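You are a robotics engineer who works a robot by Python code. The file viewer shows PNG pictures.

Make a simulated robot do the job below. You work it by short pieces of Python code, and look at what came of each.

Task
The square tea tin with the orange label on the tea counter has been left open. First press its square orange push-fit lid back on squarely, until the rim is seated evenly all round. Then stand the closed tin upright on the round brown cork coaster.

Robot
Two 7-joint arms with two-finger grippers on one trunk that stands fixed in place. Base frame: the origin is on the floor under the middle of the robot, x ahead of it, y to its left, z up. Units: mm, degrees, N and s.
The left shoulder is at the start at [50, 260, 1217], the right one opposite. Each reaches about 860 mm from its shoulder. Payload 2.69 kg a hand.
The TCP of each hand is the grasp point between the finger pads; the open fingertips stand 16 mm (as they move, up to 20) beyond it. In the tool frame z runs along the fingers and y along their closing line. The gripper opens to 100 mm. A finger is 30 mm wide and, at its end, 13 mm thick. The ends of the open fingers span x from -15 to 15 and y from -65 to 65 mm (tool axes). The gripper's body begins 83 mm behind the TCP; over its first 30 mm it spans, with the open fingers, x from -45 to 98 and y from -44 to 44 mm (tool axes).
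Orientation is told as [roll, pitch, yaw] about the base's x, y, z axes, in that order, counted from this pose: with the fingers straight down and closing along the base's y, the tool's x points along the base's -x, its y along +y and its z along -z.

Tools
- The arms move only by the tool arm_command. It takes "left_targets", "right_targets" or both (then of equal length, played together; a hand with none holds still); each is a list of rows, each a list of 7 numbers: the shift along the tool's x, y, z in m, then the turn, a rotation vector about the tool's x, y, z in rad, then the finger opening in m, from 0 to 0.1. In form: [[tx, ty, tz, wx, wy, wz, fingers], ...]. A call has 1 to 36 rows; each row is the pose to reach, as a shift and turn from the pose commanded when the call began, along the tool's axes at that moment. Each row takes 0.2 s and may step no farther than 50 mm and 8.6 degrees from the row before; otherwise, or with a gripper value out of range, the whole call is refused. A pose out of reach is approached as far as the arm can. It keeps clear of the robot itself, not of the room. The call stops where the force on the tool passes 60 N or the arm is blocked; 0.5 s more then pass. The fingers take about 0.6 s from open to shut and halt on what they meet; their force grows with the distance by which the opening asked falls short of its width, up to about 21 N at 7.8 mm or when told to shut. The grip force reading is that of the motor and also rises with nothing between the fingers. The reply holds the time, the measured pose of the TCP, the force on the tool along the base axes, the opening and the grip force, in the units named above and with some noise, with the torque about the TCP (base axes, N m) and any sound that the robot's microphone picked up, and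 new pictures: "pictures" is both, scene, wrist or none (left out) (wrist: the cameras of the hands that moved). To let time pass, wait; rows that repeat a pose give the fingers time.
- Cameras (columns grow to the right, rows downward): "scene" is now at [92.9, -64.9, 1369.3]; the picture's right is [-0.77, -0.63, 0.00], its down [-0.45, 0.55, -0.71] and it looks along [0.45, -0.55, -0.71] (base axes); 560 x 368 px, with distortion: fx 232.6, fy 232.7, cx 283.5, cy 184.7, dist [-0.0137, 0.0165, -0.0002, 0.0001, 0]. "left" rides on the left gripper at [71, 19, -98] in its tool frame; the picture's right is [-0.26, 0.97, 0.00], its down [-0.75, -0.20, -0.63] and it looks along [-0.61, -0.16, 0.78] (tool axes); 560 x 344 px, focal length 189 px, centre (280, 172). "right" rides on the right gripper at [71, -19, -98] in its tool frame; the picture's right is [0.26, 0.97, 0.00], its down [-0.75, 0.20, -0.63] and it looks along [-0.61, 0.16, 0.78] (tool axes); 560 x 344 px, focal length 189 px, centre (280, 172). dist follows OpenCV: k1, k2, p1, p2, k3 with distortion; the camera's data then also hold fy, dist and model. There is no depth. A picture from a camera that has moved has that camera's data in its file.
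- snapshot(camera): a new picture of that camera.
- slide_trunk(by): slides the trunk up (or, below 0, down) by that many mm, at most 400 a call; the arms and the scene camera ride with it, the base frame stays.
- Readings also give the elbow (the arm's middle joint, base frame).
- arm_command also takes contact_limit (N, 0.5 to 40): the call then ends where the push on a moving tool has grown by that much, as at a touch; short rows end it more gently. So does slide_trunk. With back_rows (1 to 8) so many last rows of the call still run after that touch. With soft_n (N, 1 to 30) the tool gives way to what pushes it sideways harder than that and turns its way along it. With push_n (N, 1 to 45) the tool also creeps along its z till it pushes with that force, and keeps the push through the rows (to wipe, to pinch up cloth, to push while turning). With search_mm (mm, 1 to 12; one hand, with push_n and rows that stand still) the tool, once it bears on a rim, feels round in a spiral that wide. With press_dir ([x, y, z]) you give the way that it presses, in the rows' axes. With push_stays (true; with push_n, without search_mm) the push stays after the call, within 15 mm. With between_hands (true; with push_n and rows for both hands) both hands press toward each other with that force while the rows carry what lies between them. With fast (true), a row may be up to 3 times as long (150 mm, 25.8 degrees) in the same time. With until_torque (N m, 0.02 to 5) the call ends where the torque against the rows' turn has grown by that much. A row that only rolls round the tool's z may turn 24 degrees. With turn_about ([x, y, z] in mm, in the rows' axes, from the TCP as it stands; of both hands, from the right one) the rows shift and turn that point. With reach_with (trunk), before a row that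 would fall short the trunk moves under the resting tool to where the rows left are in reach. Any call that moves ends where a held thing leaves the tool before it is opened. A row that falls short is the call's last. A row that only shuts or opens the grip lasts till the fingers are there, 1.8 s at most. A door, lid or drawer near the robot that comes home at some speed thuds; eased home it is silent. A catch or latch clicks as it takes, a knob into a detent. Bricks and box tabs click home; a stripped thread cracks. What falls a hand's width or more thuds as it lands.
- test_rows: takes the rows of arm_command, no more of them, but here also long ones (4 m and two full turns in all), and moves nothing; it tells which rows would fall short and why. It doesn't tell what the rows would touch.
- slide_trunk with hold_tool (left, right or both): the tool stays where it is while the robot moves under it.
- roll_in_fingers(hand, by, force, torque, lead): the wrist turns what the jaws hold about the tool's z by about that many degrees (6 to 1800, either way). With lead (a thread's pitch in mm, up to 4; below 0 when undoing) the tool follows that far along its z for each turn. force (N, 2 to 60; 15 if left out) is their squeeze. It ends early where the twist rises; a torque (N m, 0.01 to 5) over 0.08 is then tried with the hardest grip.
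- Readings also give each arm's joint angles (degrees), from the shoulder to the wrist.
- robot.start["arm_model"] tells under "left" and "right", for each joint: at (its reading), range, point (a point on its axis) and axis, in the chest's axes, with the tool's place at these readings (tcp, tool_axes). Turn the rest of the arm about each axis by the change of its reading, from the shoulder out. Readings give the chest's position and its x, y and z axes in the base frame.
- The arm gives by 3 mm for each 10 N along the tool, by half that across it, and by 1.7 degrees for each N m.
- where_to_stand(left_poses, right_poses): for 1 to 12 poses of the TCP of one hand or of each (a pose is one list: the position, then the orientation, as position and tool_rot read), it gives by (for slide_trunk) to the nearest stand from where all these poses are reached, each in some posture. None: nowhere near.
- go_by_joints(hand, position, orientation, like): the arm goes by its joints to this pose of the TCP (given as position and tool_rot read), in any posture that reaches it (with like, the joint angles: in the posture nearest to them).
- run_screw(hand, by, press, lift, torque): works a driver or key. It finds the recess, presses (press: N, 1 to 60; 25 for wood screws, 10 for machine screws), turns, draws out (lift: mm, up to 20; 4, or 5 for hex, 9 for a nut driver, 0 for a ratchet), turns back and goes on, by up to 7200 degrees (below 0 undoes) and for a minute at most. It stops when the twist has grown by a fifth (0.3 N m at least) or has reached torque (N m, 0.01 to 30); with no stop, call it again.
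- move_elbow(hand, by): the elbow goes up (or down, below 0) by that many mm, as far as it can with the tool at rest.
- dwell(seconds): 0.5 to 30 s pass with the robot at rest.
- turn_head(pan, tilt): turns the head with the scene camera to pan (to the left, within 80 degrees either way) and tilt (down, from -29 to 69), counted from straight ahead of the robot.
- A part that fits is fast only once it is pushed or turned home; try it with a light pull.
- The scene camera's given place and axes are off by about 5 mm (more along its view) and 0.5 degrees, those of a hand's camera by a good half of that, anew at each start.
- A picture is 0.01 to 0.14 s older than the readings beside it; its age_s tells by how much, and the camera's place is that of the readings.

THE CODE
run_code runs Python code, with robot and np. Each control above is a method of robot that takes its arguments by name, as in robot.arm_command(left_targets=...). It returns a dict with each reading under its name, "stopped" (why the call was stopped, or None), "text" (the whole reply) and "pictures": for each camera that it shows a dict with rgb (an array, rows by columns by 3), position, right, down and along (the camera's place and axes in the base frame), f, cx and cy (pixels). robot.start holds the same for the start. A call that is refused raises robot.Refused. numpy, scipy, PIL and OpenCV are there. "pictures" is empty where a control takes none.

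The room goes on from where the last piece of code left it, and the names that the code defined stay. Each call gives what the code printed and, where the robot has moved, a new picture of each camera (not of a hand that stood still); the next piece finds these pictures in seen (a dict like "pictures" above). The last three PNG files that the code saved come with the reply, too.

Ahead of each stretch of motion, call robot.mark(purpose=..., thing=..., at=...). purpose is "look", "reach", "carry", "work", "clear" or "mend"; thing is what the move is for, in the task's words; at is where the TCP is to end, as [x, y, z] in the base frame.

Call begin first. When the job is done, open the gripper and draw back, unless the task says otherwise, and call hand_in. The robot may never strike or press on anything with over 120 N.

Request:
begin()

```text
The code runs in /workdir/runs/start0.
time_s: 0.0
left_position: [438.9, -67.2, 1134.8]
left_tool_rot: [0.0, 0.0, 0.1]
left_contact_force: [0.4, 0.3, -0.2]
left_wrist_torque: [0.01, -0.04, -0.03]
left_gripper_width: 99.9
left_finger_force: 0.2
left_joint angles: [99.9, 0.0, -80.6, 80.0, -81.8, 100.8, -98.4]
left_elbow: [373.0, 238.1, 1275.3]
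right_position: [288.8, -338.7, 1224.1]
right_tool_rot: [0.0, 0.1, 0.1]
right_contact_force: [-0.7, 1.2, 0.3]
right_wrist_torque: [-0.03, 0.0, 0.02]
right_gripper_width: 100.1
right_finger_force: 0.1
right_joint angles: [6.3, 118.4, 25.5, 126.4, -48.1, 95.9, -136.4]
right_elbow: [49.3, -545.4, 1380.2]
trunk travel left (down, up): [-275.0, 48.0]
chest position: [-0.8, 1.3, 1216.4]
chest axes: [[1.0, 0.0002, 0.0], [-0.0002, 1.0, 0.0], [0.0, 0.0, 1.0]]
head pan, tilt: [-50.8, 45.1]
at 0 s; pictures: scene, right, left
```

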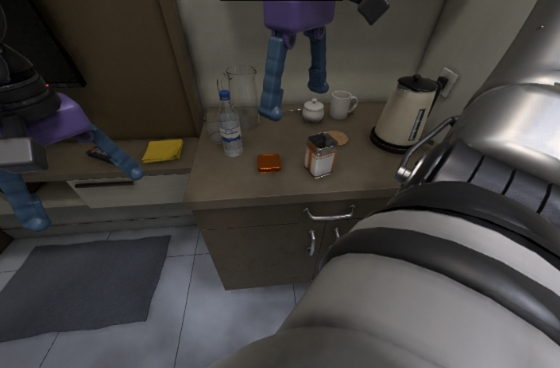

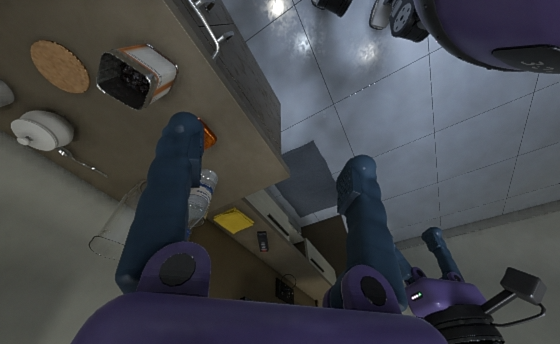

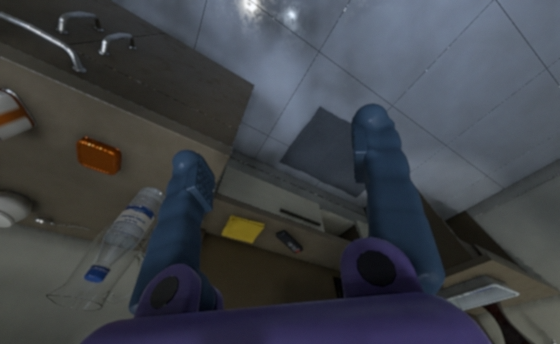

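```python
import cv2, os
from PIL import Image
print(robot.start.keys())
for k,v in robot.start['pictures'].items():
    print(k,{a:(b if a!='rgb' else b.shape) for a,b in v.items()})
print(robot.start['arm_model'])
def crop(p,box,s,name):
    im=Image.fromarray(p['rgb']).crop(box); im=im.resize((im.width*s,im.height*s),Image.BICUBIC); im.save(name)
P0=robot.start['pictures']
crop(P0['scene'],(190,50,450,220),5,'a.png')
crop(P0['right'],(0,0,280,260),4,'b.png')
crop(P0['left'],(0,50,240,320),4,'c.png')
```

```text
dict_keys(['stopped', 'text', 'time_s', 'left_position', 'left_tool_rot', 'left_contact_force', 'left_wrist_torque', 'left_gripper_width', 'left_finger_force', 'left_joint angles', 'left_elbow', 'right_position', 'right_tool_rot', 'right_contact_force', 'right_wrist_torque', 'right_gripper_width', 'right_finger_force', 'right_joint angles', 'right_elbow', 'trunk travel left (down, up)', 'chest position', 'chest axes', 'head pan, tilt', 'pictures', 'arm_model'])
scene {'position': array([  92.9,  -64.9, 1369.3]), 'right': array([-0.7746, -0.6325,  0.    ]), 'down': array([-0.4484,  0.5491, -0.7053]), 'along': array([ 0.4461, -0.5463, -0.7089]), 'f': 232.6, 'cx': 283.5, 'cy': 184.7, 'fy': 232.7, 'dist': array([-0.0137,  0.0165, -0.0002,  0.0001,  0.    ]), 'model': 'radial', 'age_s': 0.086, 'rgb': (368, 560, 3)}
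right {'position': array([ 218.2, -355.8, 1322.5]), 'right': array([-2.581e-01,  9.661e-01, -5.000e-04]), 'down': array([0.7505, 0.2008, 0.6295]), 'along': array([ 0.6082,  0.1621, -0.777 ]), 'f': 188.7, 'cx': 280.0, 'cy': 172.0, 'age_s': 0.105, 'rgb': (344, 560, 3)}
left {'position': array([ 369.1,  -50.2, 1233.1]), 'right': array([ 2.571e-01,  9.664e-01, -7.000e-04]), 'down': array([ 0.7507, -0.1993,  0.6299]), 'along': array([ 0.6086, -0.1624, -0.7767]), 'f': 188.7, 'cx': 280.0, 'cy': 172.0, 'age_s': 0.079, 'rgb': (344, 560, 3)}
{'left': {'at': [99.86, -0.02, -80.63, 79.99, -81.76, 100.81, -98.38], 'range': [[-66.0, 170.0], [-23.0, 147.0], [-147.0, 147.0], [2.0, 144.0], [-164.0, 164.0], [-115.0, 115.0], [-172.0, 172.0]], 'point': [[50.0, 191.4, 0.0], [50.0, 260.0, 0.0], [147.5, 260.0, 17.0], [374.6, 240.2, 59.7], [408.8, 144.1, 81.7], [440.0, -67.4, 122.6], [440.0, -67.4, 67.6]], 'axis': [[0.0, -1.0, 0.0], [-0.1713, 0.0, 0.9852], [-0.9852, 0.0003, -0.1713], [0.1689, -0.1628, -0.9721], [-0.1435, 0.9717, -0.1876], [0.9893, 0.1461, 0.0], [0.0, 0.0001, 1.0]], 'slides': [False, False, False, False, False, False, False], 'tcp': [440.0, -67.4, -82.4], 'tool_axes': [[-1.0, -0.0005, 0.0], [-0.0005, 1.0, -0.0001], [0.0, -0.0001, -1.0]]}, 'right': {'at': [6.35, 118.42, 25.53, 126.36, -48.14, 95.92, -136.39], 'range': [[-66.0, 170.0], [-23.0, 147.0], [-147.0, 147.0], [2.0, 144.0], [-164.0, 164.0], [-115.0, 115.0], [-172.0, 172.0]], 'point': [[50.0, -191.4, 0.0], [50.0, -260.0, 0.0], [44.8, -347.1, 46.8], [49.7, -546.1, 165.6], [132.7, -487.6, 189.5], [289.3, -338.2, 212.0], [289.3, -338.1, 157.0]], 'axis': [[0.0, -1.0, 0.0], [-0.9939, 0.0, -0.1106], [-0.0526, -0.8795, 0.473], [-0.5161, 0.4295, 0.7411], [0.7197, 0.6865, 0.1033], [-0.6903, 0.7236, 0.0005], [-0.0003, 0.0004, -1.0]],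 'slides': [False, False, False, False, False, False, False], 'tcp': [289.3, -338.1, 7.0], 'tool_axes': [[-1.0, -0.0008, 0.0003], [-0.0008, 1.0, 0.0004], [-0.0003, 0.0004, -1.0]]}}
at 0 s; pictures: a.png, b.png, c.png
```

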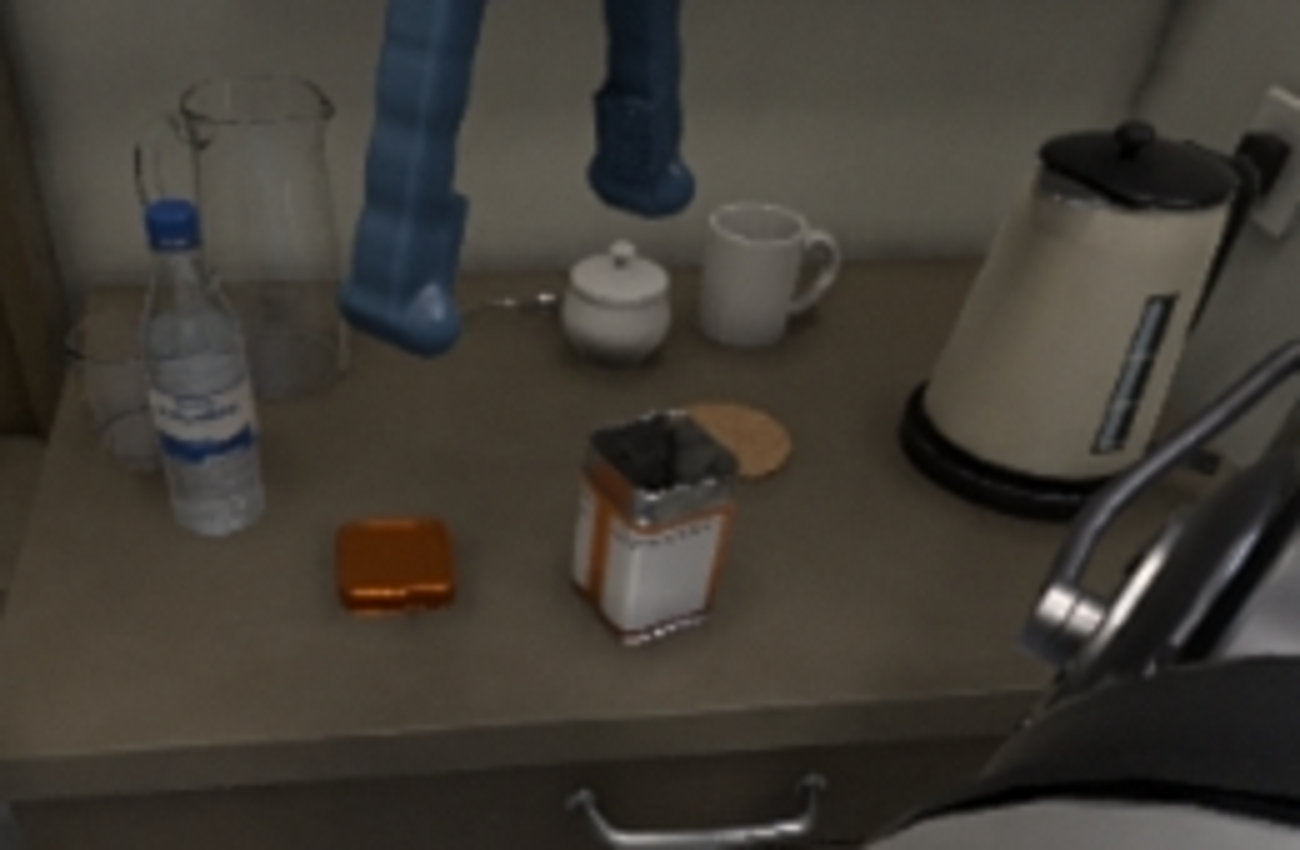

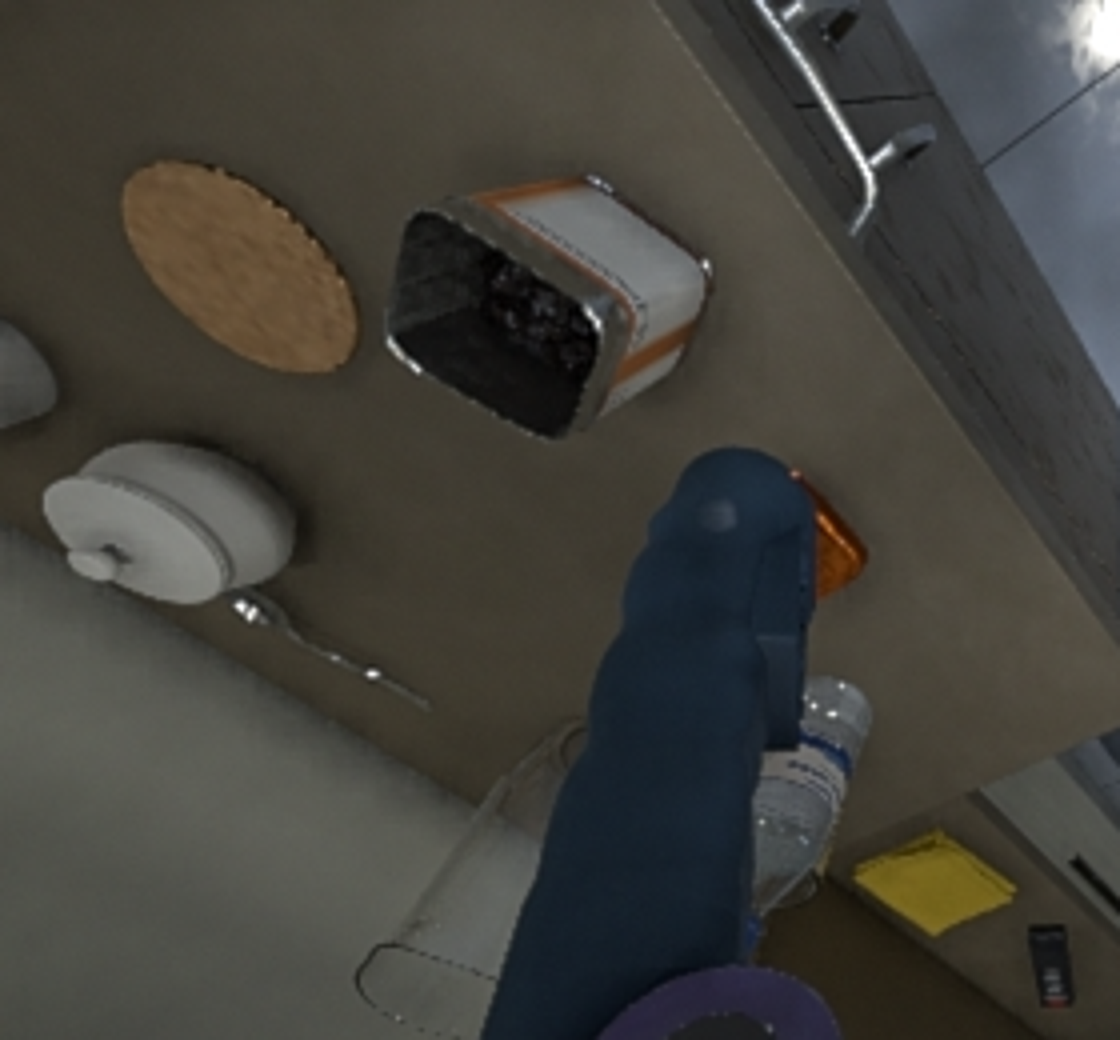

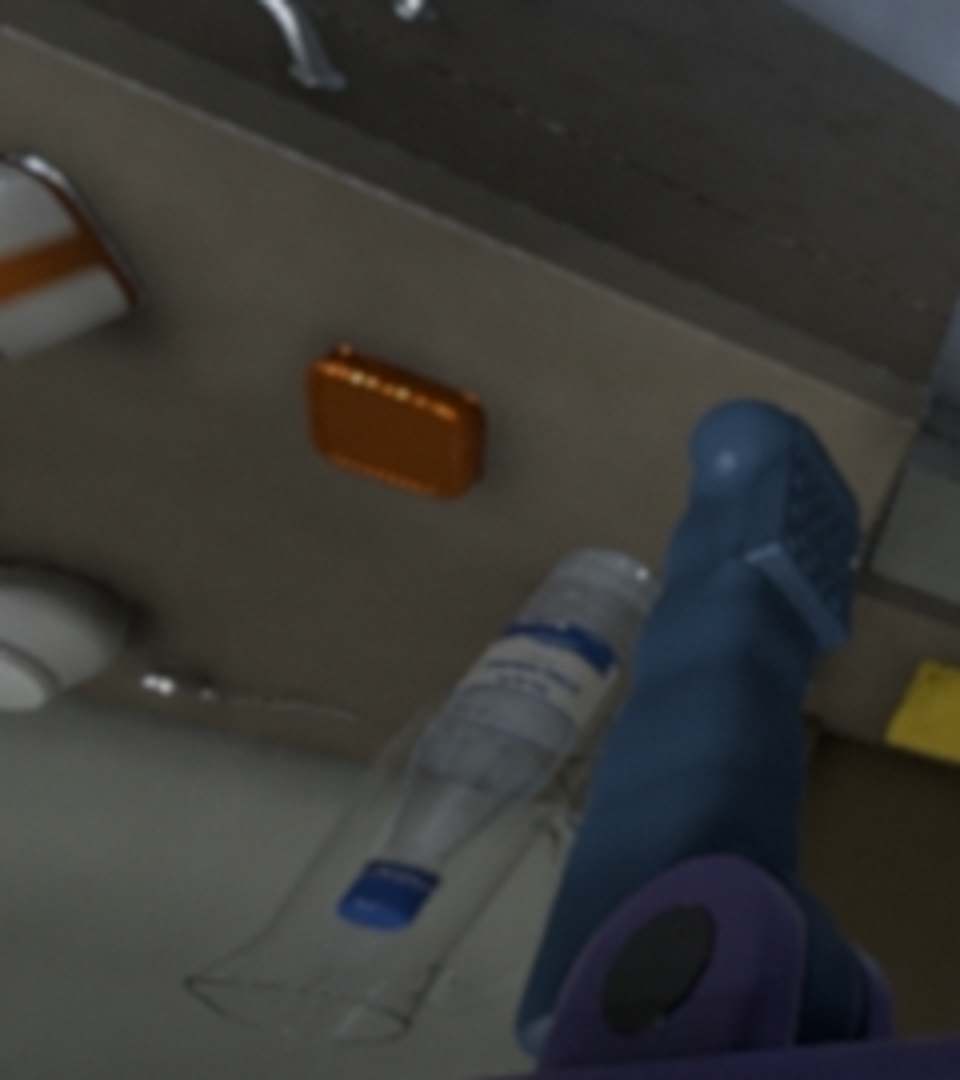

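```python
def avg(cam,n=6):
    ps=[]
    for i in range(n):
        r=robot.snapshot(camera=cam); ps.append(r['pictures'][cam])
    p=dict(ps[-1]); p['rgb']=np.mean([q['rgb'].astype(float) for q in ps],0).round().astype(np.uint8)
    p['position']=np.mean([q['position'] for q in ps],0)
    for k in('right','down','along'):
        v=np.mean([q[k] for q in ps],0); p[k]=v/np.linalg.norm(v)
    return p
def ray(p,u,v):
    x=(u-p['cx'])/p['f']; y=(v-p['cy'])/p.get('fy',p['f'])
    if 'dist' in p:
        K=np.array([[p['f'],0,p['cx']],[0,p['fy'],p['cy']],[0,0,1]])
        x,y=cv2.undistortPoints(np.array([[[u,v]]],float),K,np.array(p['dist']))[0,0]
    d=np.array(p['along'])+x*np.array(p['right'])+y*np.array(p['down'])
    return np.array(p['position'],float),d/np.linalg.norm(d)
def proj(p,X):
    X=np.atleast_2d(X).astype(float)-p['position']
    z=X@p['along']; x=X@p['right']/z; y=X@p['down']/z
    if 'dist' in p:
        k1,k2,p1,p2,k3=p['dist']; r2=x*x+y*y; s=1+k1*r2+k2*r2**2+k3*r2**3
        x,y=x*s+2*p1*x*y+p2*(r2+2*x*x),y*s+p1*(r2+2*y*y)+2*p2*x*y
    return np.c_[p['cx']+p['f']*x,p['cy']+p.get('fy',p['f'])*y]
def onz(p,u,v,z):
    o,d=ray(p,u,v); return o+d*(z-o[2])/d[2]
def tri(*obs):
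    A=np.zeros((3,3));b=np.zeros(3);R=[ray(*o) for o in obs]
    for o,d in R:
        M=np.eye(3)-np.outer(d,d);A+=M;b+=M@o
    X=np.linalg.solve(A,b)
    return X.round(1),[round(float(np.linalg.norm(np.cross(X-o,d))),1) for o,d in R]
def zoom(p,box,s,name,polys=(),gain=1.0,grid=10):
    x0,y0,x1,y1=box
    im=p['rgb'][y0:y1,x0:x1].astype(float)
    im=(255*(im/255)**(1/gain)).clip(0,255).astype(np.uint8)
    im=cv2.resize(im,None,fx=s,fy=s,interpolation=cv2.INTER_CUBIC).copy()
    if grid:
        for x in range((x0//grid+1)*grid,x1,grid):
            X=int((x-x0+.5)*s); cv2.line(im,(X,0),(X,8),(255,255,0),1); cv2.putText(im,str(x),(X-12,20),0,0.4,(255,255,0),1)
        for y in range((y0//grid+1)*grid,y1,grid):
            Y=int((y-y0+.5)*s); cv2.line(im,(0,Y),(8,Y),(255,255,0),1); cv2.putText(im,str(y),(10,Y+4),0,0.4,(255,255,0),1)
    for pts,col in polys:
        q=(proj(p,pts)-[x0,y0]+.5)*s
        cv2.polylines(im,[(q*16).astype(np.int32)],True,col,1,cv2.LINE_AA,4)
    Image.fromarray(im).save(name)
S0=avg('scene');R0=avg('right');L0=avg('left')
zoom(S0,(250,120,360,190),11,'a.png',gain=1.4)
zoom(R0,(20,30,230,160),6,'b.png',gain=1.4)
zoom(L0,(0,75,135,185),8,'c.png',gain=1.4)
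for p in (S0,R0,L0): print(p['position'],p['along'])
```

```text
[  92.9  -64.9 1369.3] [ 0.44610265 -0.54630325 -0.70890421]
[ 218.2 -355.8 1322.5] [ 0.60822656  0.16210708 -0.77703394]
[ 369.1  -50.2 1233.1] [ 0.60859069 -0.16239751 -0.77668811]
at 0 s; pictures: a.png, b.png, c.png
```

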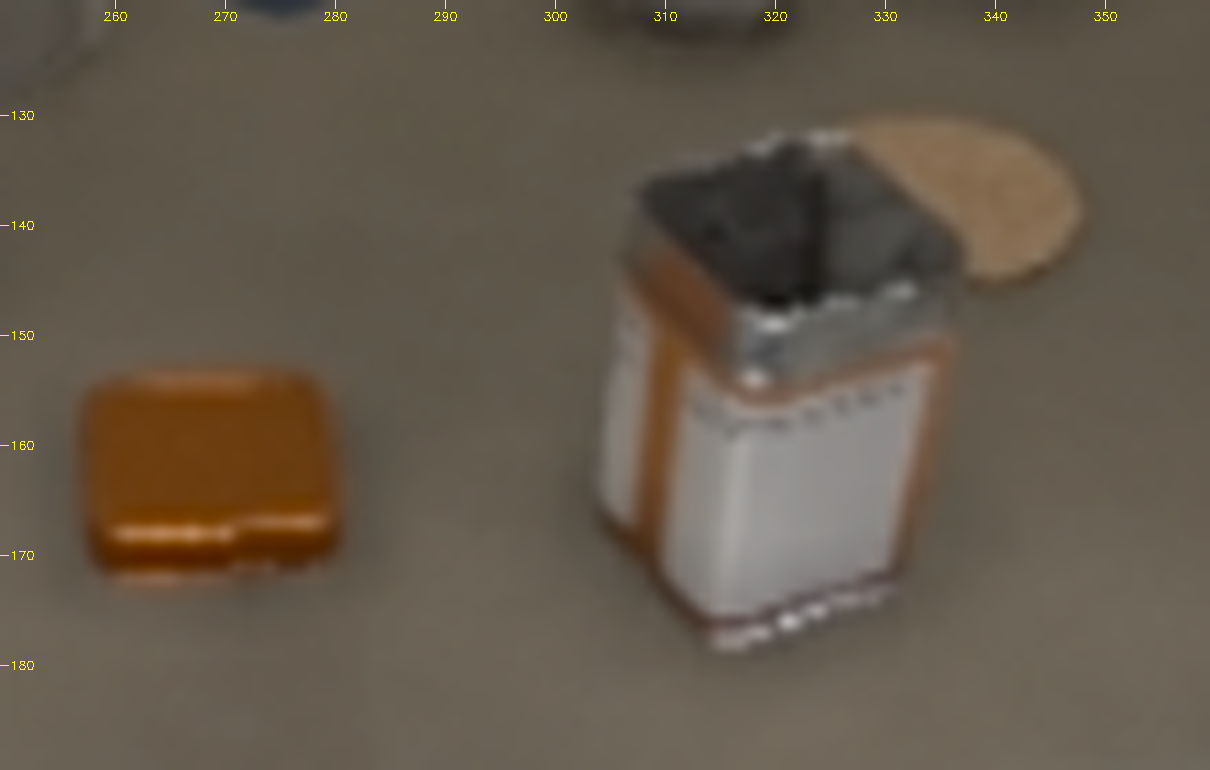

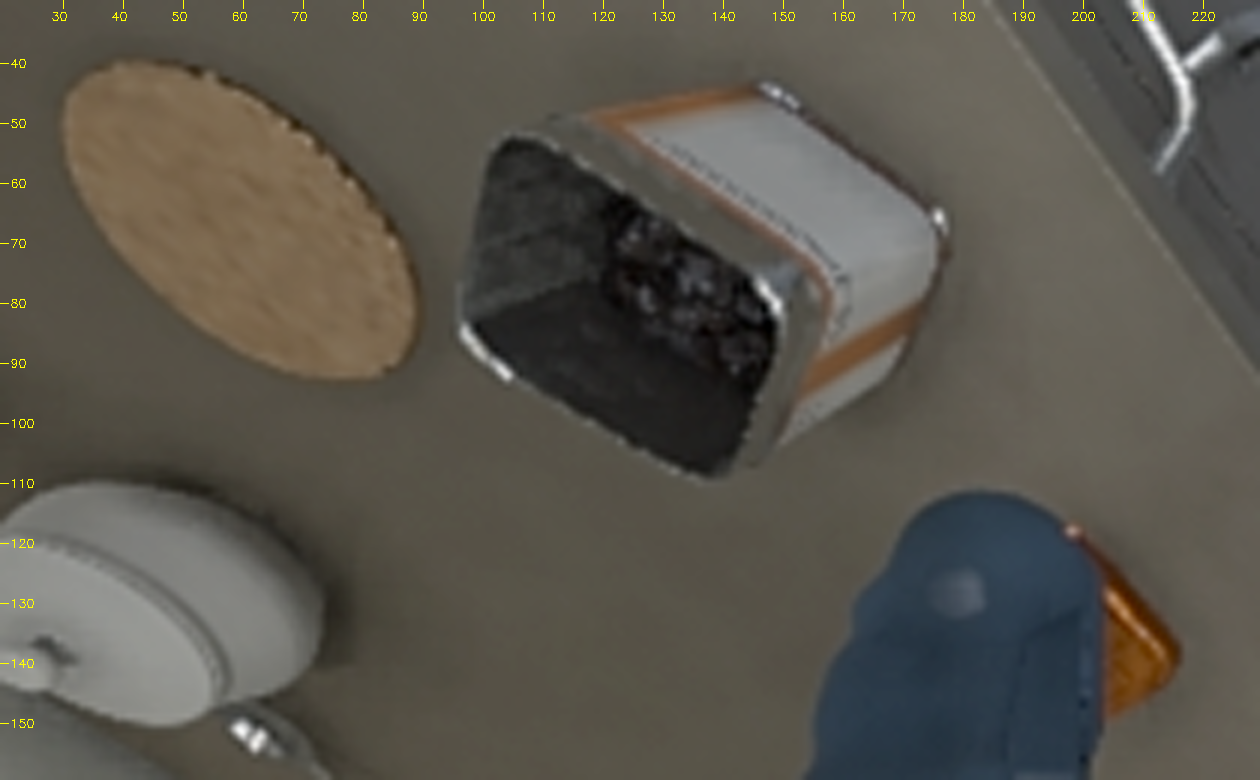

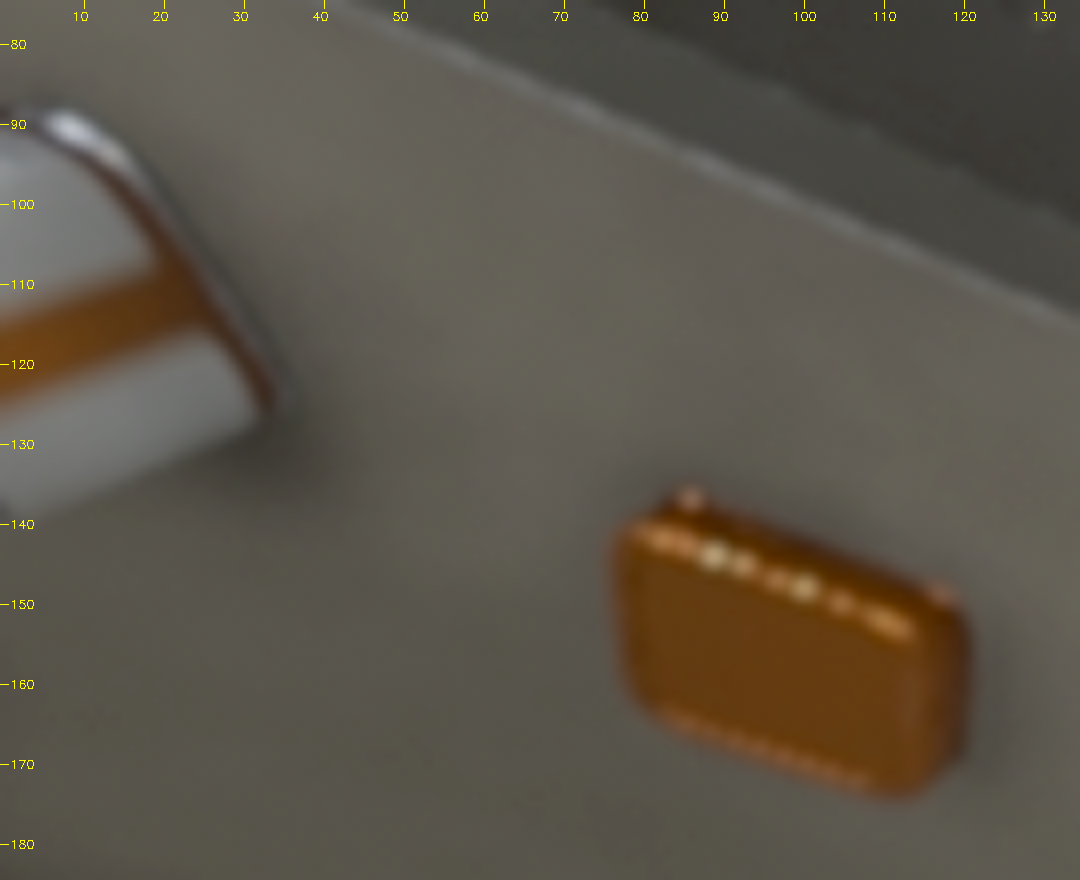

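```python
print('lid top',tri((S0,268.3,160.3),(L0,97,157)))
print('tin top',tri((S0,322,140.3),(R0,123,80)))
print('tin corner bottom',tri((S0,315.5,178),(R0,177,67),(L0,10,90)))
print('tin corner top near',tri((S0,319,149),(R0,149,80)))
print('tin corner top far',tri((S0,324,132),(R0,97.5,86)))
print('tin corner top left',tri((S0,307.5,137.5),(R0,140,108.5)))
print('tin corner top right',tri((S0,336.5,143.5),(R0,104,53)))
print('coaster',tri((S0,333,137.3),(R0,60,66)))
print('bottle cap',tri((S0,224.5,93),(L0,96,277)))
print('sugar knob',tri((S0,314.5,100),(R0,23.5,141)))
print('counter corner',tri((S0,186,202),(R0,286,181),(L0,231,150)))
```

```text
lid top (array([ 485.2, -470.8,  911.9]), [0.5, 0.5])
tin top (array([ 373.2, -598.8,  964.5]), [4.2, 4.2])
tin corner bottom (array([ 344.7, -537.3,  879.6]), [7.9, 6.2, 4.9])
tin corner top near (array([ 359.2, -556.1,  963.8]), [1.5, 1.5])
tin corner top far (array([ 398.5, -650.8,  958. ]), [3.6, 3.6])
tin corner top left (array([ 416.7, -579.6,  966.5]), [1.4, 1.4])
tin corner top right (array([ 338.6, -626.5,  953.9]), [2.7, 2.7])
coaster (array([ 433.2, -809.8,  841.6]), [8.7, 8.7])
bottle cap (array([ 629. , -458.3, 1089.2]), [1.1, 1.1])
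sugar knob (array([ 610.5, -913. ,  908.4]), [0.9, 0.9])
counter corner (array([ 585.6, -227.7,  863.2]), [3.4, 19.1, 17.0])
at 0 s; pictures: none, as the robot has not moved
```

```python
zoom(S0,(170,55,400,270),5,'a.png',gain=1.5)
zoom(R0,(0,0,320,270),4,'b.png',gain=1.5,grid=20)
zoom(L0,(0,0,320,320),4,'c.png',gain=1.5,grid=20)
```

```text
at 0 s; pictures: a.png, b.png, c.png
```

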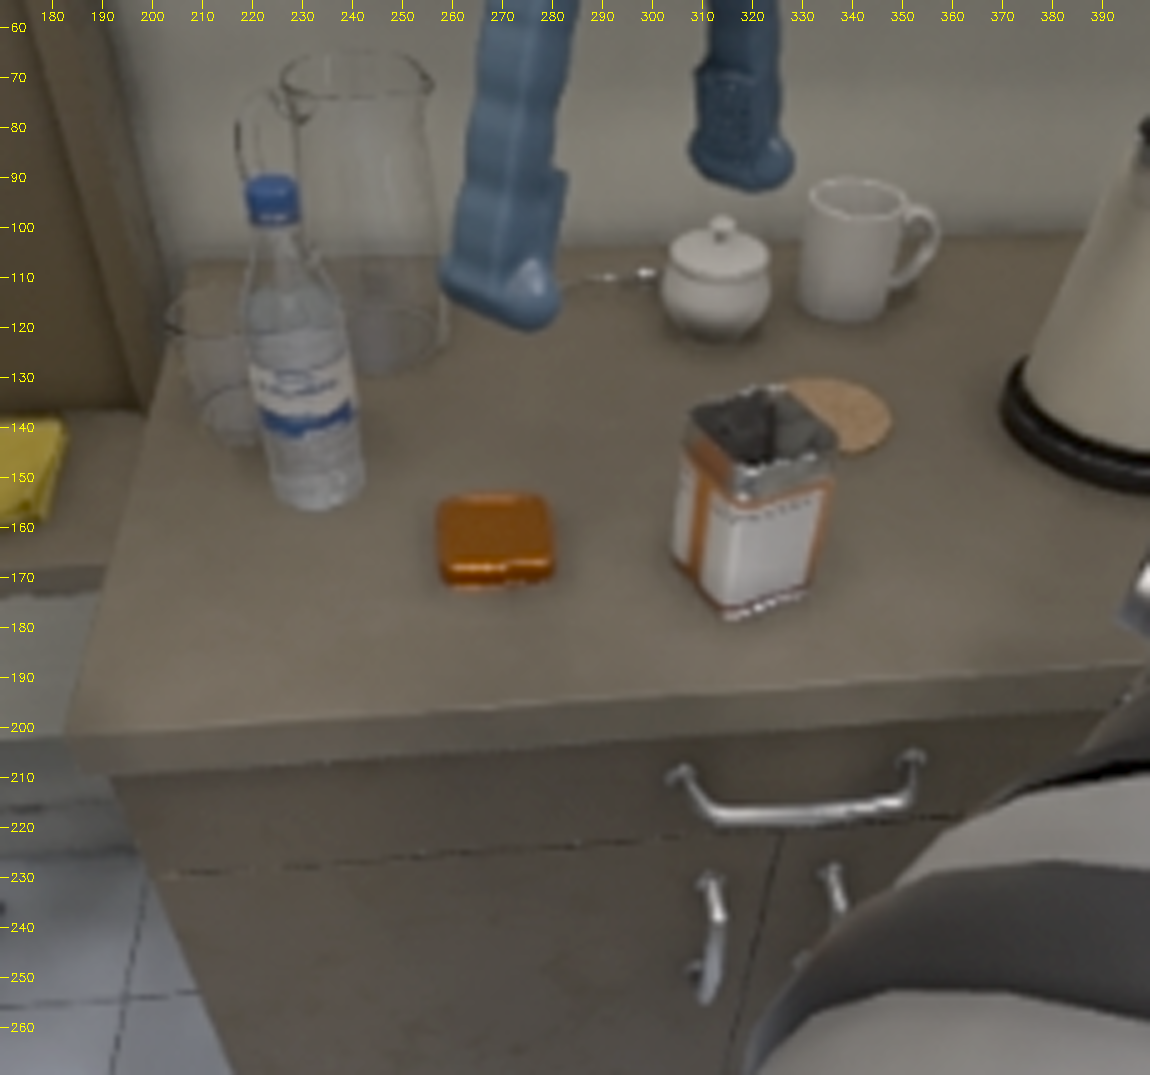

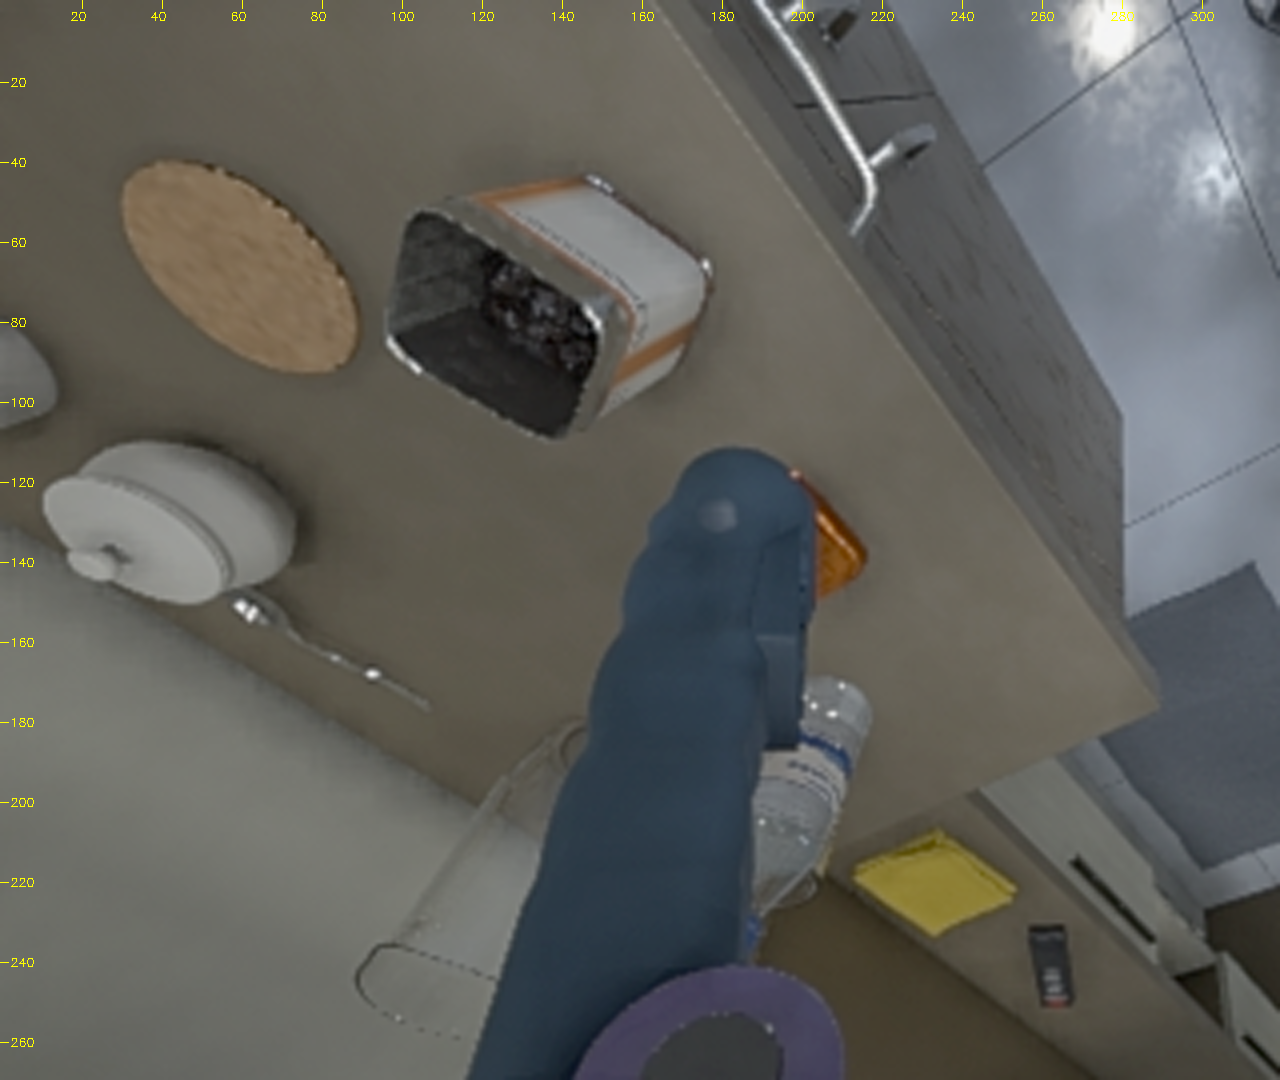

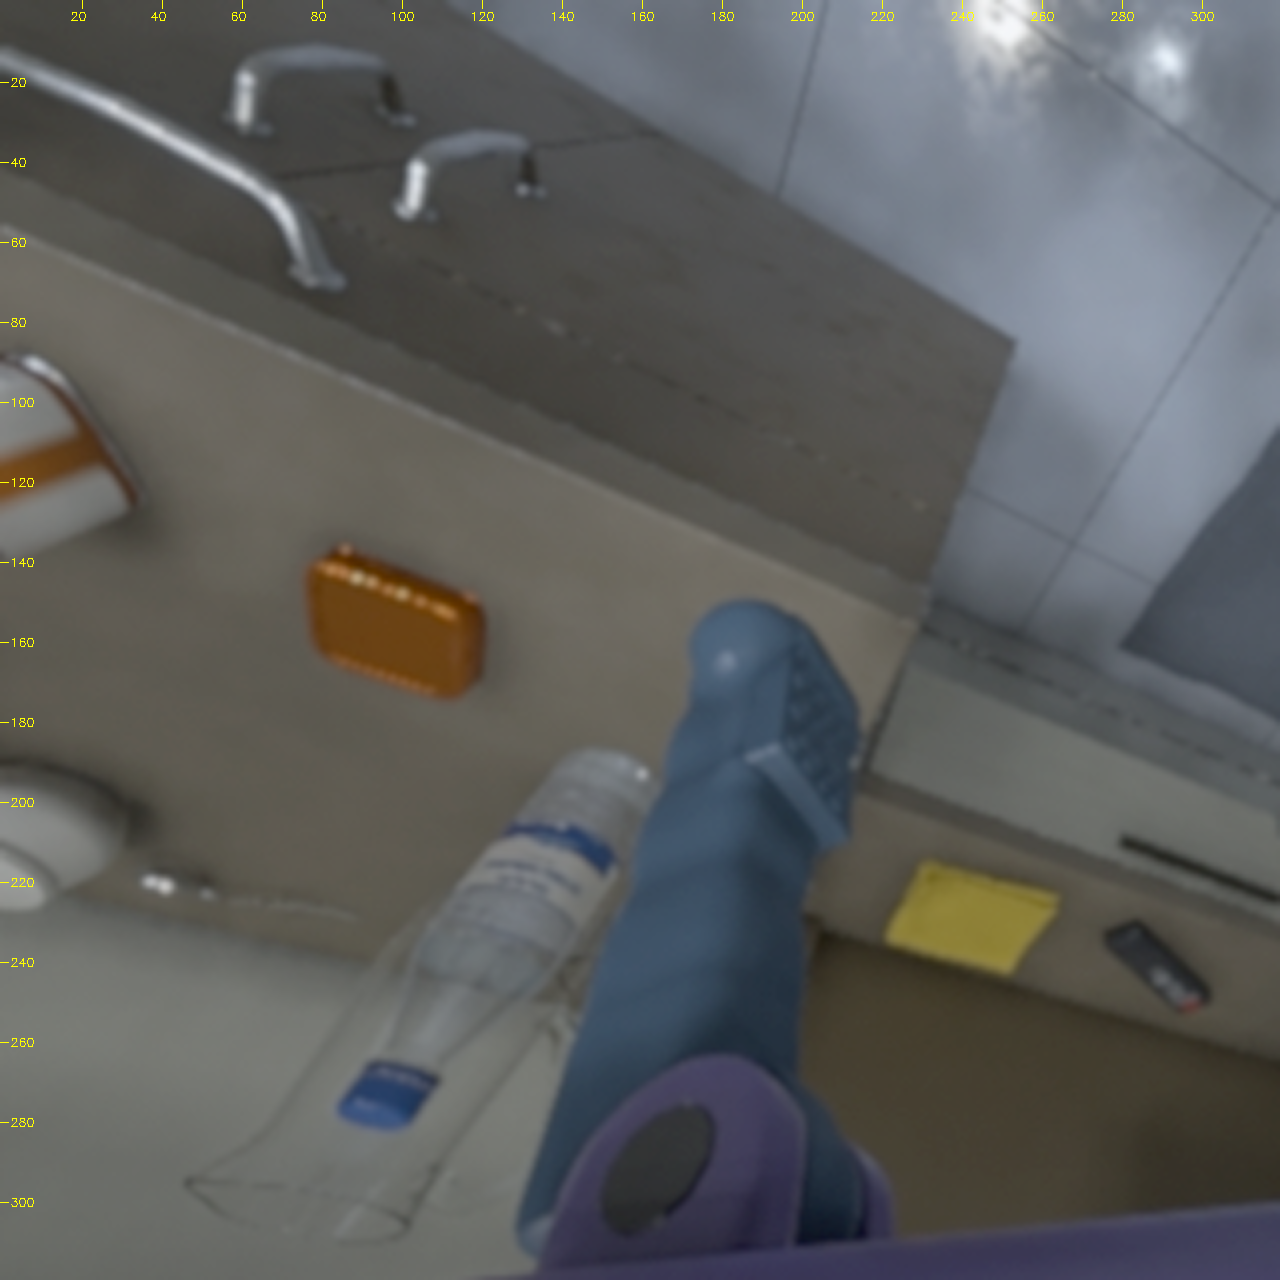

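```python
from scipy.optimize import least_squares
from scipy.spatial.transform import Rotation as Rot
def adj(p,d):
    q=dict(p); A=np.c_[p['right'],p['down'],p['along']]
    q['position']=np.array(p['position'])+A@d[:3]
    A2=A@Rot.from_rotvec(np.radians(d[3:6])).as_matrix()
    q['right'],q['down'],q['along']=A2.T
    return q
pts={
 'corner':{'S':(182.3,201.3),'R':(289,176),'L':(229.3,155.3)},
 'cabbot':{'R':(280,103.5),'L':(253,84.7)},
 'handleL':{'S':(305.5,209),'R':(213,58),'L':(78.5,68)},
 'doorT':{'S':(325.7,221),'R':(197.5,25.7),'L':(66,43.7)},
 'doorB':{'R':(233,22.7),'L':(164.5,32.5)},
 'spoon':{'S':(298.5,109.3),'R':(61.5,151.7),'L':(39,220.3)},
 'spoonend':{'R':(107,176.5),'L':(88,228.7)},
 'lid':{'S':(268.3,160.3),'L':(97,157)},
 'cap':{'S':(224,92),'L':(94,278)},
 'knob':{'S':(314,99.5),'R':(22.5,141)},
 'tinnear':{'S':(319,149),'R':(149,80)},
 'tinfar':{'S':(324,132),'R':(97.5,86)},
 'tinleft':{'S':(307.5,137.5),'R':(140,108.5)},
 'tinright':{'S':(336.5,143.5),'R':(104,53)},
 'coaster':{'S':(333,137.3),'R':(61.5,67)},
 'cloth1':{'R':(253.5,221.5),'L':(264,224)},
 'cloth2':{'R':(233,233.3),'L':(252.3,243)},
 'cloth3':{'R':(213,219),'L':(221,234.7),'S':(181.5,138.7)},
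 'remote':{'R':(263.5,250.5),'L':(297.5,251)},
 'mat':{'R':(313,140.3),'S':(170,236)},
}
C={'S':S0,'R':R0,'L':L0}
names=list(pts)
X0=np.array([tri(*[(C[c],*uv) for c,uv in pts[n].items()])[0] for n in names])
def res(x):
    cs={c:adj(C[c],x[6*i:6*i+6]) for i,c in enumerate('SRL')}
    X=x[18:].reshape(-1,3); r=[]
    for n,Xi in zip(names,X):
        for c,uv in pts[n].items(): r+=list((proj(cs[c],Xi)[0]-uv)/0.8)
    r+=list(x[:6]/[3,3,6,.35,.35,.35])+list(x[6:12]/[2,2,3,.25,.25,.25])+list(x[12:18]/[2,2,3,.25,.25,.25])
    zc=X[names.index('corner'),2]
    r+=[(X[names.index('coaster'),2]-zc-4)/2,(X[names.index('spoon'),2]-zc-3)/3]
    return np.array(r)
s=least_squares(res,np.r_[np.zeros(18),X0.ravel()],loss='soft_l1')
print(s.x[:18].reshape(3,6).round(2))
cs={c:adj(C[c],s.x[6*i:6*i+6]) for i,c in enumerate('SRL')}
for n,Xi in zip(names,s.x[18:].reshape(-1,3)): print(n,Xi.round(1),{c:(proj(cs[c],Xi)[0]-uv).round(1).tolist() for c,uv in pts[n].items()})
```

```text
[[ 0.48  0.38 -0.13  0.23  0.66 -0.31]
 [ 0.75 -0.13 -1.17 -0.06  0.18  0.36]
 [-0.32  0.64  1.97 -0.02  0.53 -0.03]]
corner [ 576.9 -222.8  873.6] {'S': [0.1, 0.0], 'R': [1.8, 0.1], 'L': [-0.5, 0.5]}
cabbot [ 594.8 -247.3  186.4] {'R': [0.2, -0.2], 'L': [-0.0, 0.3]}
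handleL [ 340.2 -500.3  759.7] {'S': [0.0, 0.5], 'R': [-0.6, 1.6], 'L': [-0.1, -0.6]}
doorT [ 286.5 -563.4  675.8] {'S': [-0.1, -0.2], 'R': [0.1, -0.3], 'L': [0.0, 0.1]}
doorB [ 287.2 -563.3  166.1] {'R': [-0.0, 0.0], 'L': [0.0, -0.0]}
spoon [ 643.6 -862.5  880.1] {'S': [0.2, -0.3], 'R': [-0.1, -0.6], 'L': [0.6, -0.0]}
spoonend [ 722.5 -776.1  872.8] {'R': [0.0, -0.0], 'L': [0.0, 0.0]}
lid [ 498.8 -497.5  887.4] {'S': [0.0, 0.7], 'L': [-0.1, 0.3]}
cap [ 645.7 -478.3 1081.5] {'S': [-0.1, -0.3], 'L': [-0.0, -0.2]}
knob [ 565.1 -851.1  951.9] {'S': [-0.3, -0.2], 'R': [-0.0, -0.2]}
tinnear [ 349.  -545.   979.8] {'S': [-0.7, -0.2], 'R': [-0.0, -0.3]}
tinfar [ 382.9 -632.4  978.2] {'S': [0.4, 0.1], 'R': [0.0, 0.2]}
tinleft [ 402.6 -565.9  984.5] {'S': [-0.5, -0.2], 'R': [-0.0, -0.3]}
tinright [ 327.9 -611.1  972.2] {'S': [-0.3, -0.1], 'R': [-0.0, -0.1]}
coaster [ 408.6 -772.9  877.5] {'S': [1.7, -0.0], 'R': [0.1, 0.3]}
cloth1 [ 999.6 -280.3  755.1] {'R': [-0.0, 0.1], 'L': [-0.0, -0.1]}
cloth2 [1101.4 -367.   770.7] {'R': [-0.0, 0.1], 'L': [-0.0, -0.1]}
cloth3 [ 997.7 -468.9  775.6] {'R': [0.1, -0.0], 'L': [0.2, -0.1], 'S': [0.2, -0.3]}
remote [1222.2 -182.8  773.4] {'R': [0.0, -0.3], 'L': [0.0, 0.2]}
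mat [ 554.  -147.5  808.6] {'R': [0.0, 22.6], 'S': [0.6, 0.5]}
at 0 s; pictures: none, as the robot has not moved
```

```python
def rsq(cx,cy,z,w,r,yaw,n=6):
    out=[]
    for k in range(4):
        a0=k*np.pi/2; c=np.array([np.sign(np.cos(a0+np.pi/4)),np.sign(np.sin(a0+np.pi/4))])*(w/2-r)
        for a in np.linspace(a0,a0+np.pi/2,n): out.append(c+r*np.array([np.cos(a),np.sin(a)]))
    out=np.array(out); t=np.radians(yaw); Rm=np.array([[np.cos(t),-np.sin(t)],[np.sin(t),np.cos(t)]])
    return np.c_[out@Rm.T+[cx,cy],np.full(len(out),z)]
for c,a,b in(('S',(260,168),(278,167)),('L',(83,142),(112,153)),('L',(83,165),(107,172.5)),('L',(76.5,144),(78,160)),('S',(257,157),(257.5,166)),('S',(279,156),(280.5,165))):
    A=onz(cs[c],*a,888);B=onz(cs[c],*b,888);print(c,A.round(1),B.round(1),np.degrees(np.arctan2(*(B-A)[1::-1])).round(1))
A=onz(cs['S'],182.3,201.3,873);B=onz(cs['S'],390,187.3,873);print('edge',A,B,np.degrees(np.arctan2(*(B-A)[1::-1])))
lid=[(rsq(498,-496,888,70,10,-46),(0,255,0)),(rsq(498,-496,872,70,10,-46),(0,255,255)),(rsq(365.5,-588.5,978,68,10,-20),(0,255,0)),(rsq(365.5,-588.5,872,70,10,-20),(0,255,255))]
zoom(cs['S'],(250,120,360,190),11,'a.png',lid,gain=1.4)
zoom(cs['R'],(20,30,230,160),6,'b.png',lid,gain=1.4)
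zoom(cs['L'],(0,75,135,185),8,'c.png',lid,gain=1.4)
print(robot.where_to_stand(right_poses=[[498,-496,990,0,0,-46],[498,-496,892,0,0,-46],[365,-588,1030,0,0,-20],[365,-588,950,0,0,-20],[408,-773,955,0,0,-20],[408,-773,1080,0,0,-20]]))
```

```text
S [ 495.3 -454.2  888. ] [ 454.8 -494.2  888. ] -135.4
L [ 460.2 -492.1  888. ] [ 497.7 -455.9  888. ] 44.0
L [ 507.7 -544.4  888. ] [ 539.5 -510.   888. ] 47.3
L [ 460.6 -509.2  888. ] [ 493.8 -542.8  888. ] -45.3
S [ 541.1 -488.6  888. ] [ 508.1 -456.3  888. ] 135.6
S [ 488.4 -539.6  888. ] [ 455.  -506.9  888. ] 135.7
edge [ 577.8410429  -222.86004307  873.        ] [ 146.42368768 -651.87367401  873.        ] -135.16006269042015
{'stopped': None, 'text': 'by: None', 'by': None, 'pictures': {}}
at 0 s; pictures: scene, a.png, b.png, c.png
```

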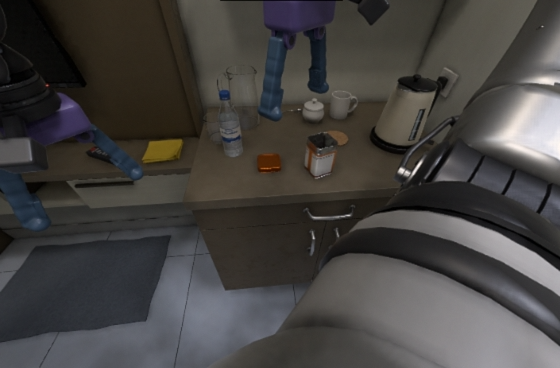

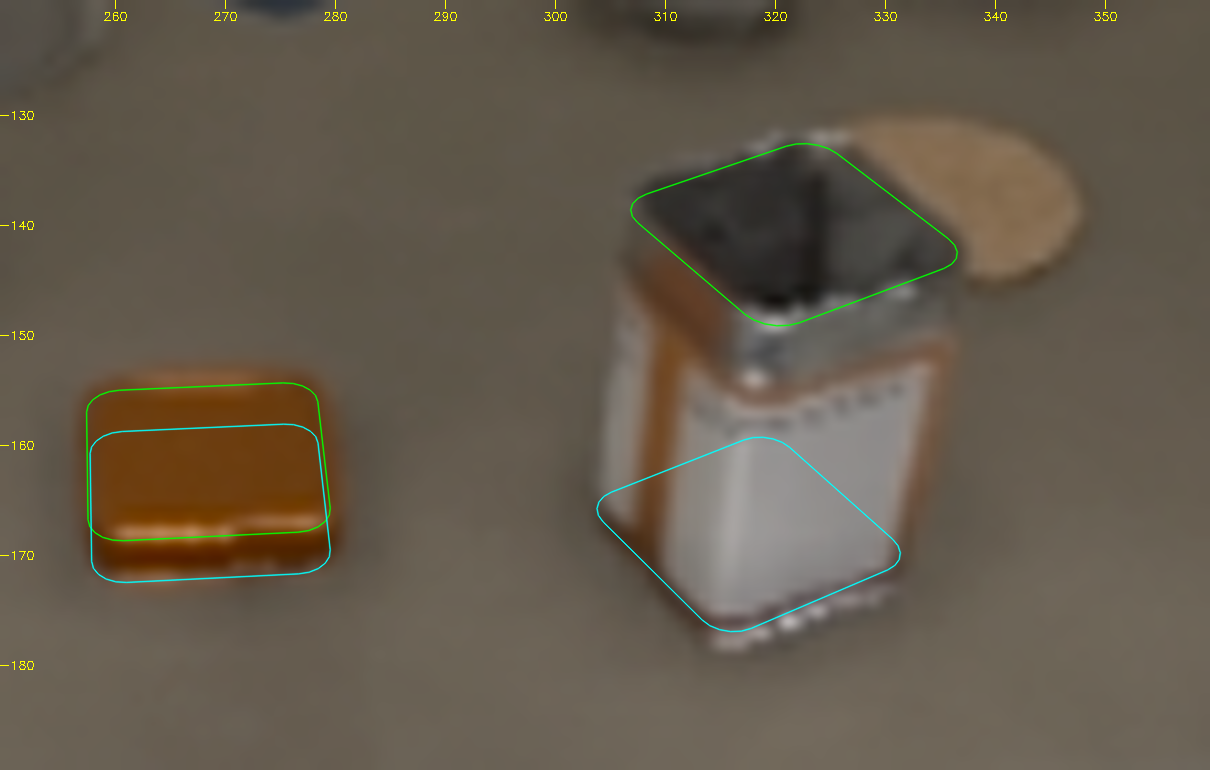

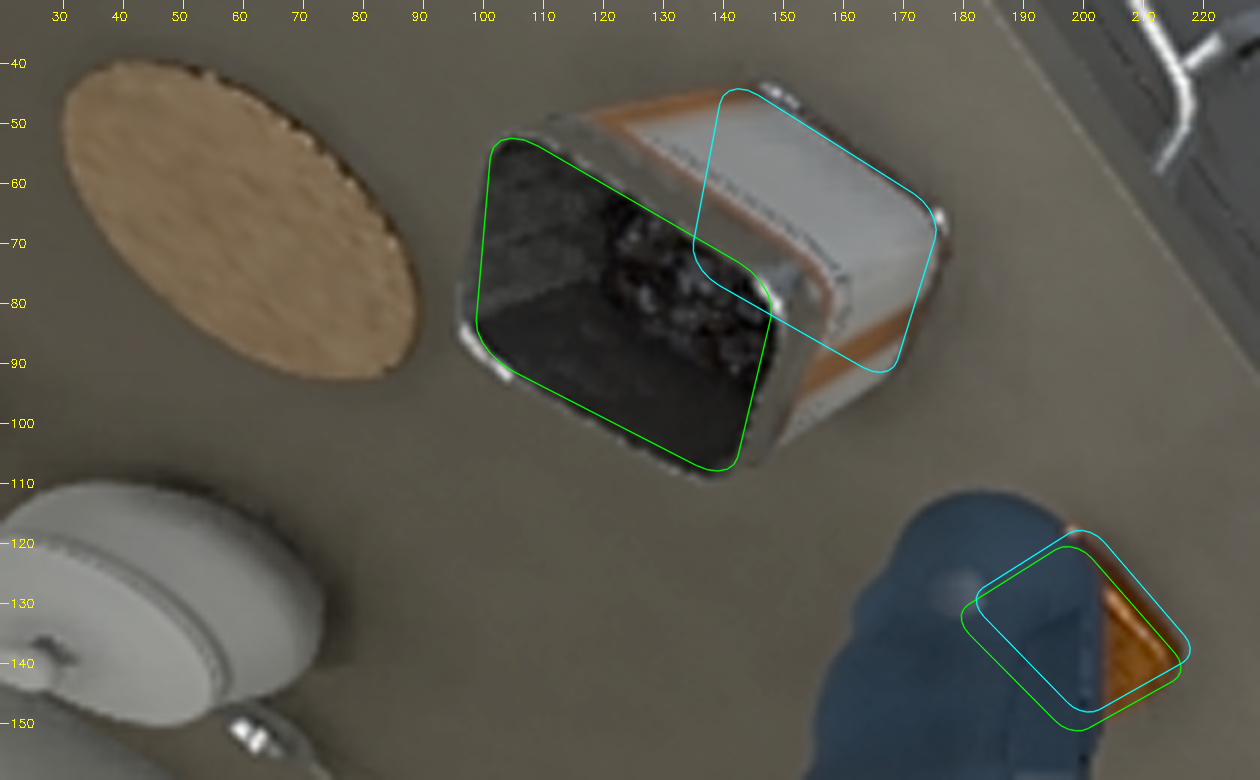

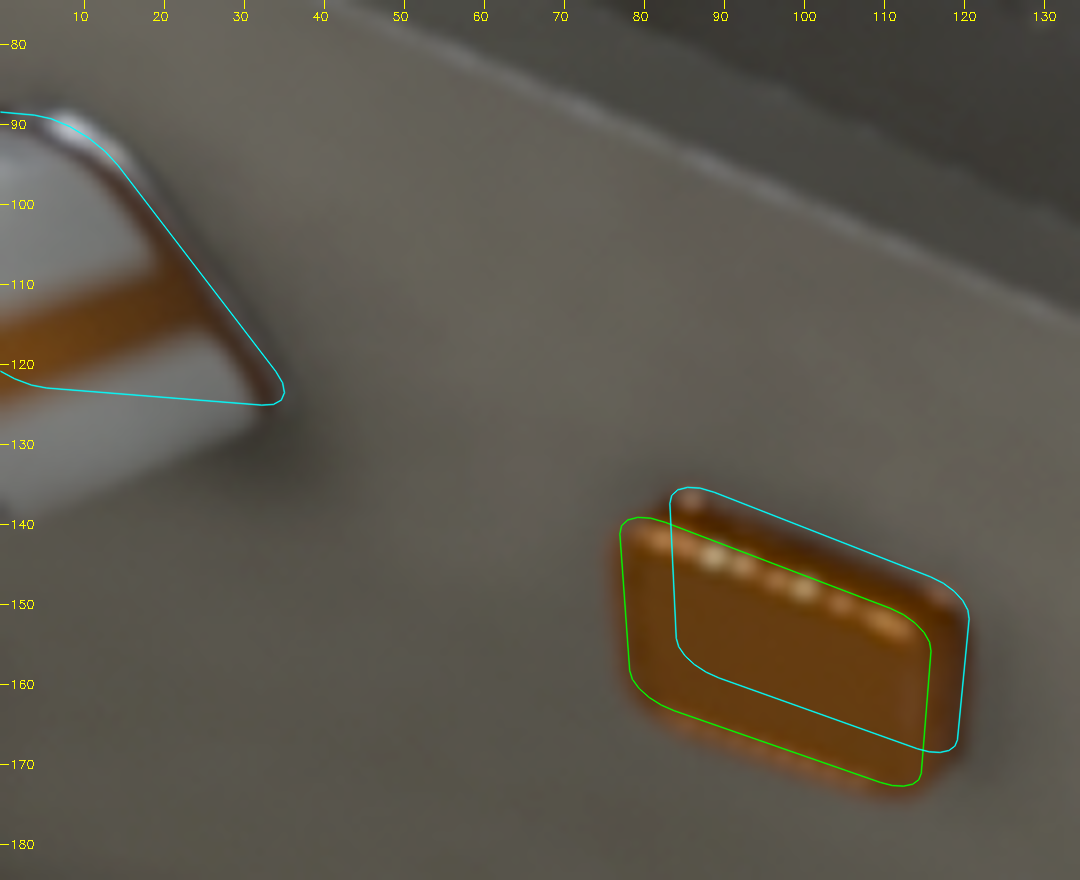

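```python
B0=np.diag([-1.,1,-1])
def Rm(rpy): return Rot.from_euler('xyz',rpy,degrees=True).as_matrix()@B0
def rpy(R): return Rot.from_matrix(R@B0.T).as_euler('xyz',degrees=True)
for ps in [[498,-496,990,0,0,-46],[498,-496,892,0,0,-46],[365,-588,1030,0,0,-20],[365,-588,950,0,0,-20],[408,-773,955,0,0,-20],[408,-773,1080,0,0,-20],[408,-773,955,0,0,-46],[408,-773,975,0,0,-46],[408,-773,1030,0,0,-46],[408,-773,1030,0,0,-20]]:
    print(ps,robot.where_to_stand(right_poses=[ps])['by'])
cmdP=np.array([288.8,-338.7,1224.1]); cmdR=Rm([0,0,0])
def row(P,R,g,P0=None,R0_=None):
    P0=cmdP if P0 is None else P0; R0_=cmdR if R0_ is None else R0_
    return list(R0_.T@(np.array(P)-P0)/1000)+list(Rot.from_matrix(R0_.T@R).as_rotvec())+[g]
way=[([485,-483,1010],-45),([498,-496,892],-45),([498,-496,1020],-45),([365,-588,1020],-20),([365,-588,950],-20),([365,-588,975],-20),([408,-773,975],-20),([408,-773,955],-20),([408,-773,1030],-20)]
print(robot.test_rows(right_targets=[row(p,Rm([0,0,y]),.1) for p,y in way])['text'])
```

```text
[498, -496, 990, 0, 0, -46] 0.0
[498, -496, 892, 0, 0, -46] 0.0
[365, -588, 1030, 0, 0, -20] 0.0
[365, -588, 950, 0, 0, -20] 0.0
[408, -773, 955, 0, 0, -20] None
[408, -773, 1080, 0, 0, -20] None
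[408, -773, 955, 0, 0, -46] None
[408, -773, 975, 0, 0, -46] None
[408, -773, 1030, 0, 0, -46] None
[408, -773, 1030, 0, 0, -20] None
right hand would fall short: row 7, 8, 9 (row 7: joint 7 at its end (1 is at the shoulder); short by 97.0 mm and 0.0 degrees; another posture of the arm reaches the last pose; with reach_with the robot looks for a place from which the rows are in reach)
at 0 s; pictures: scene
```

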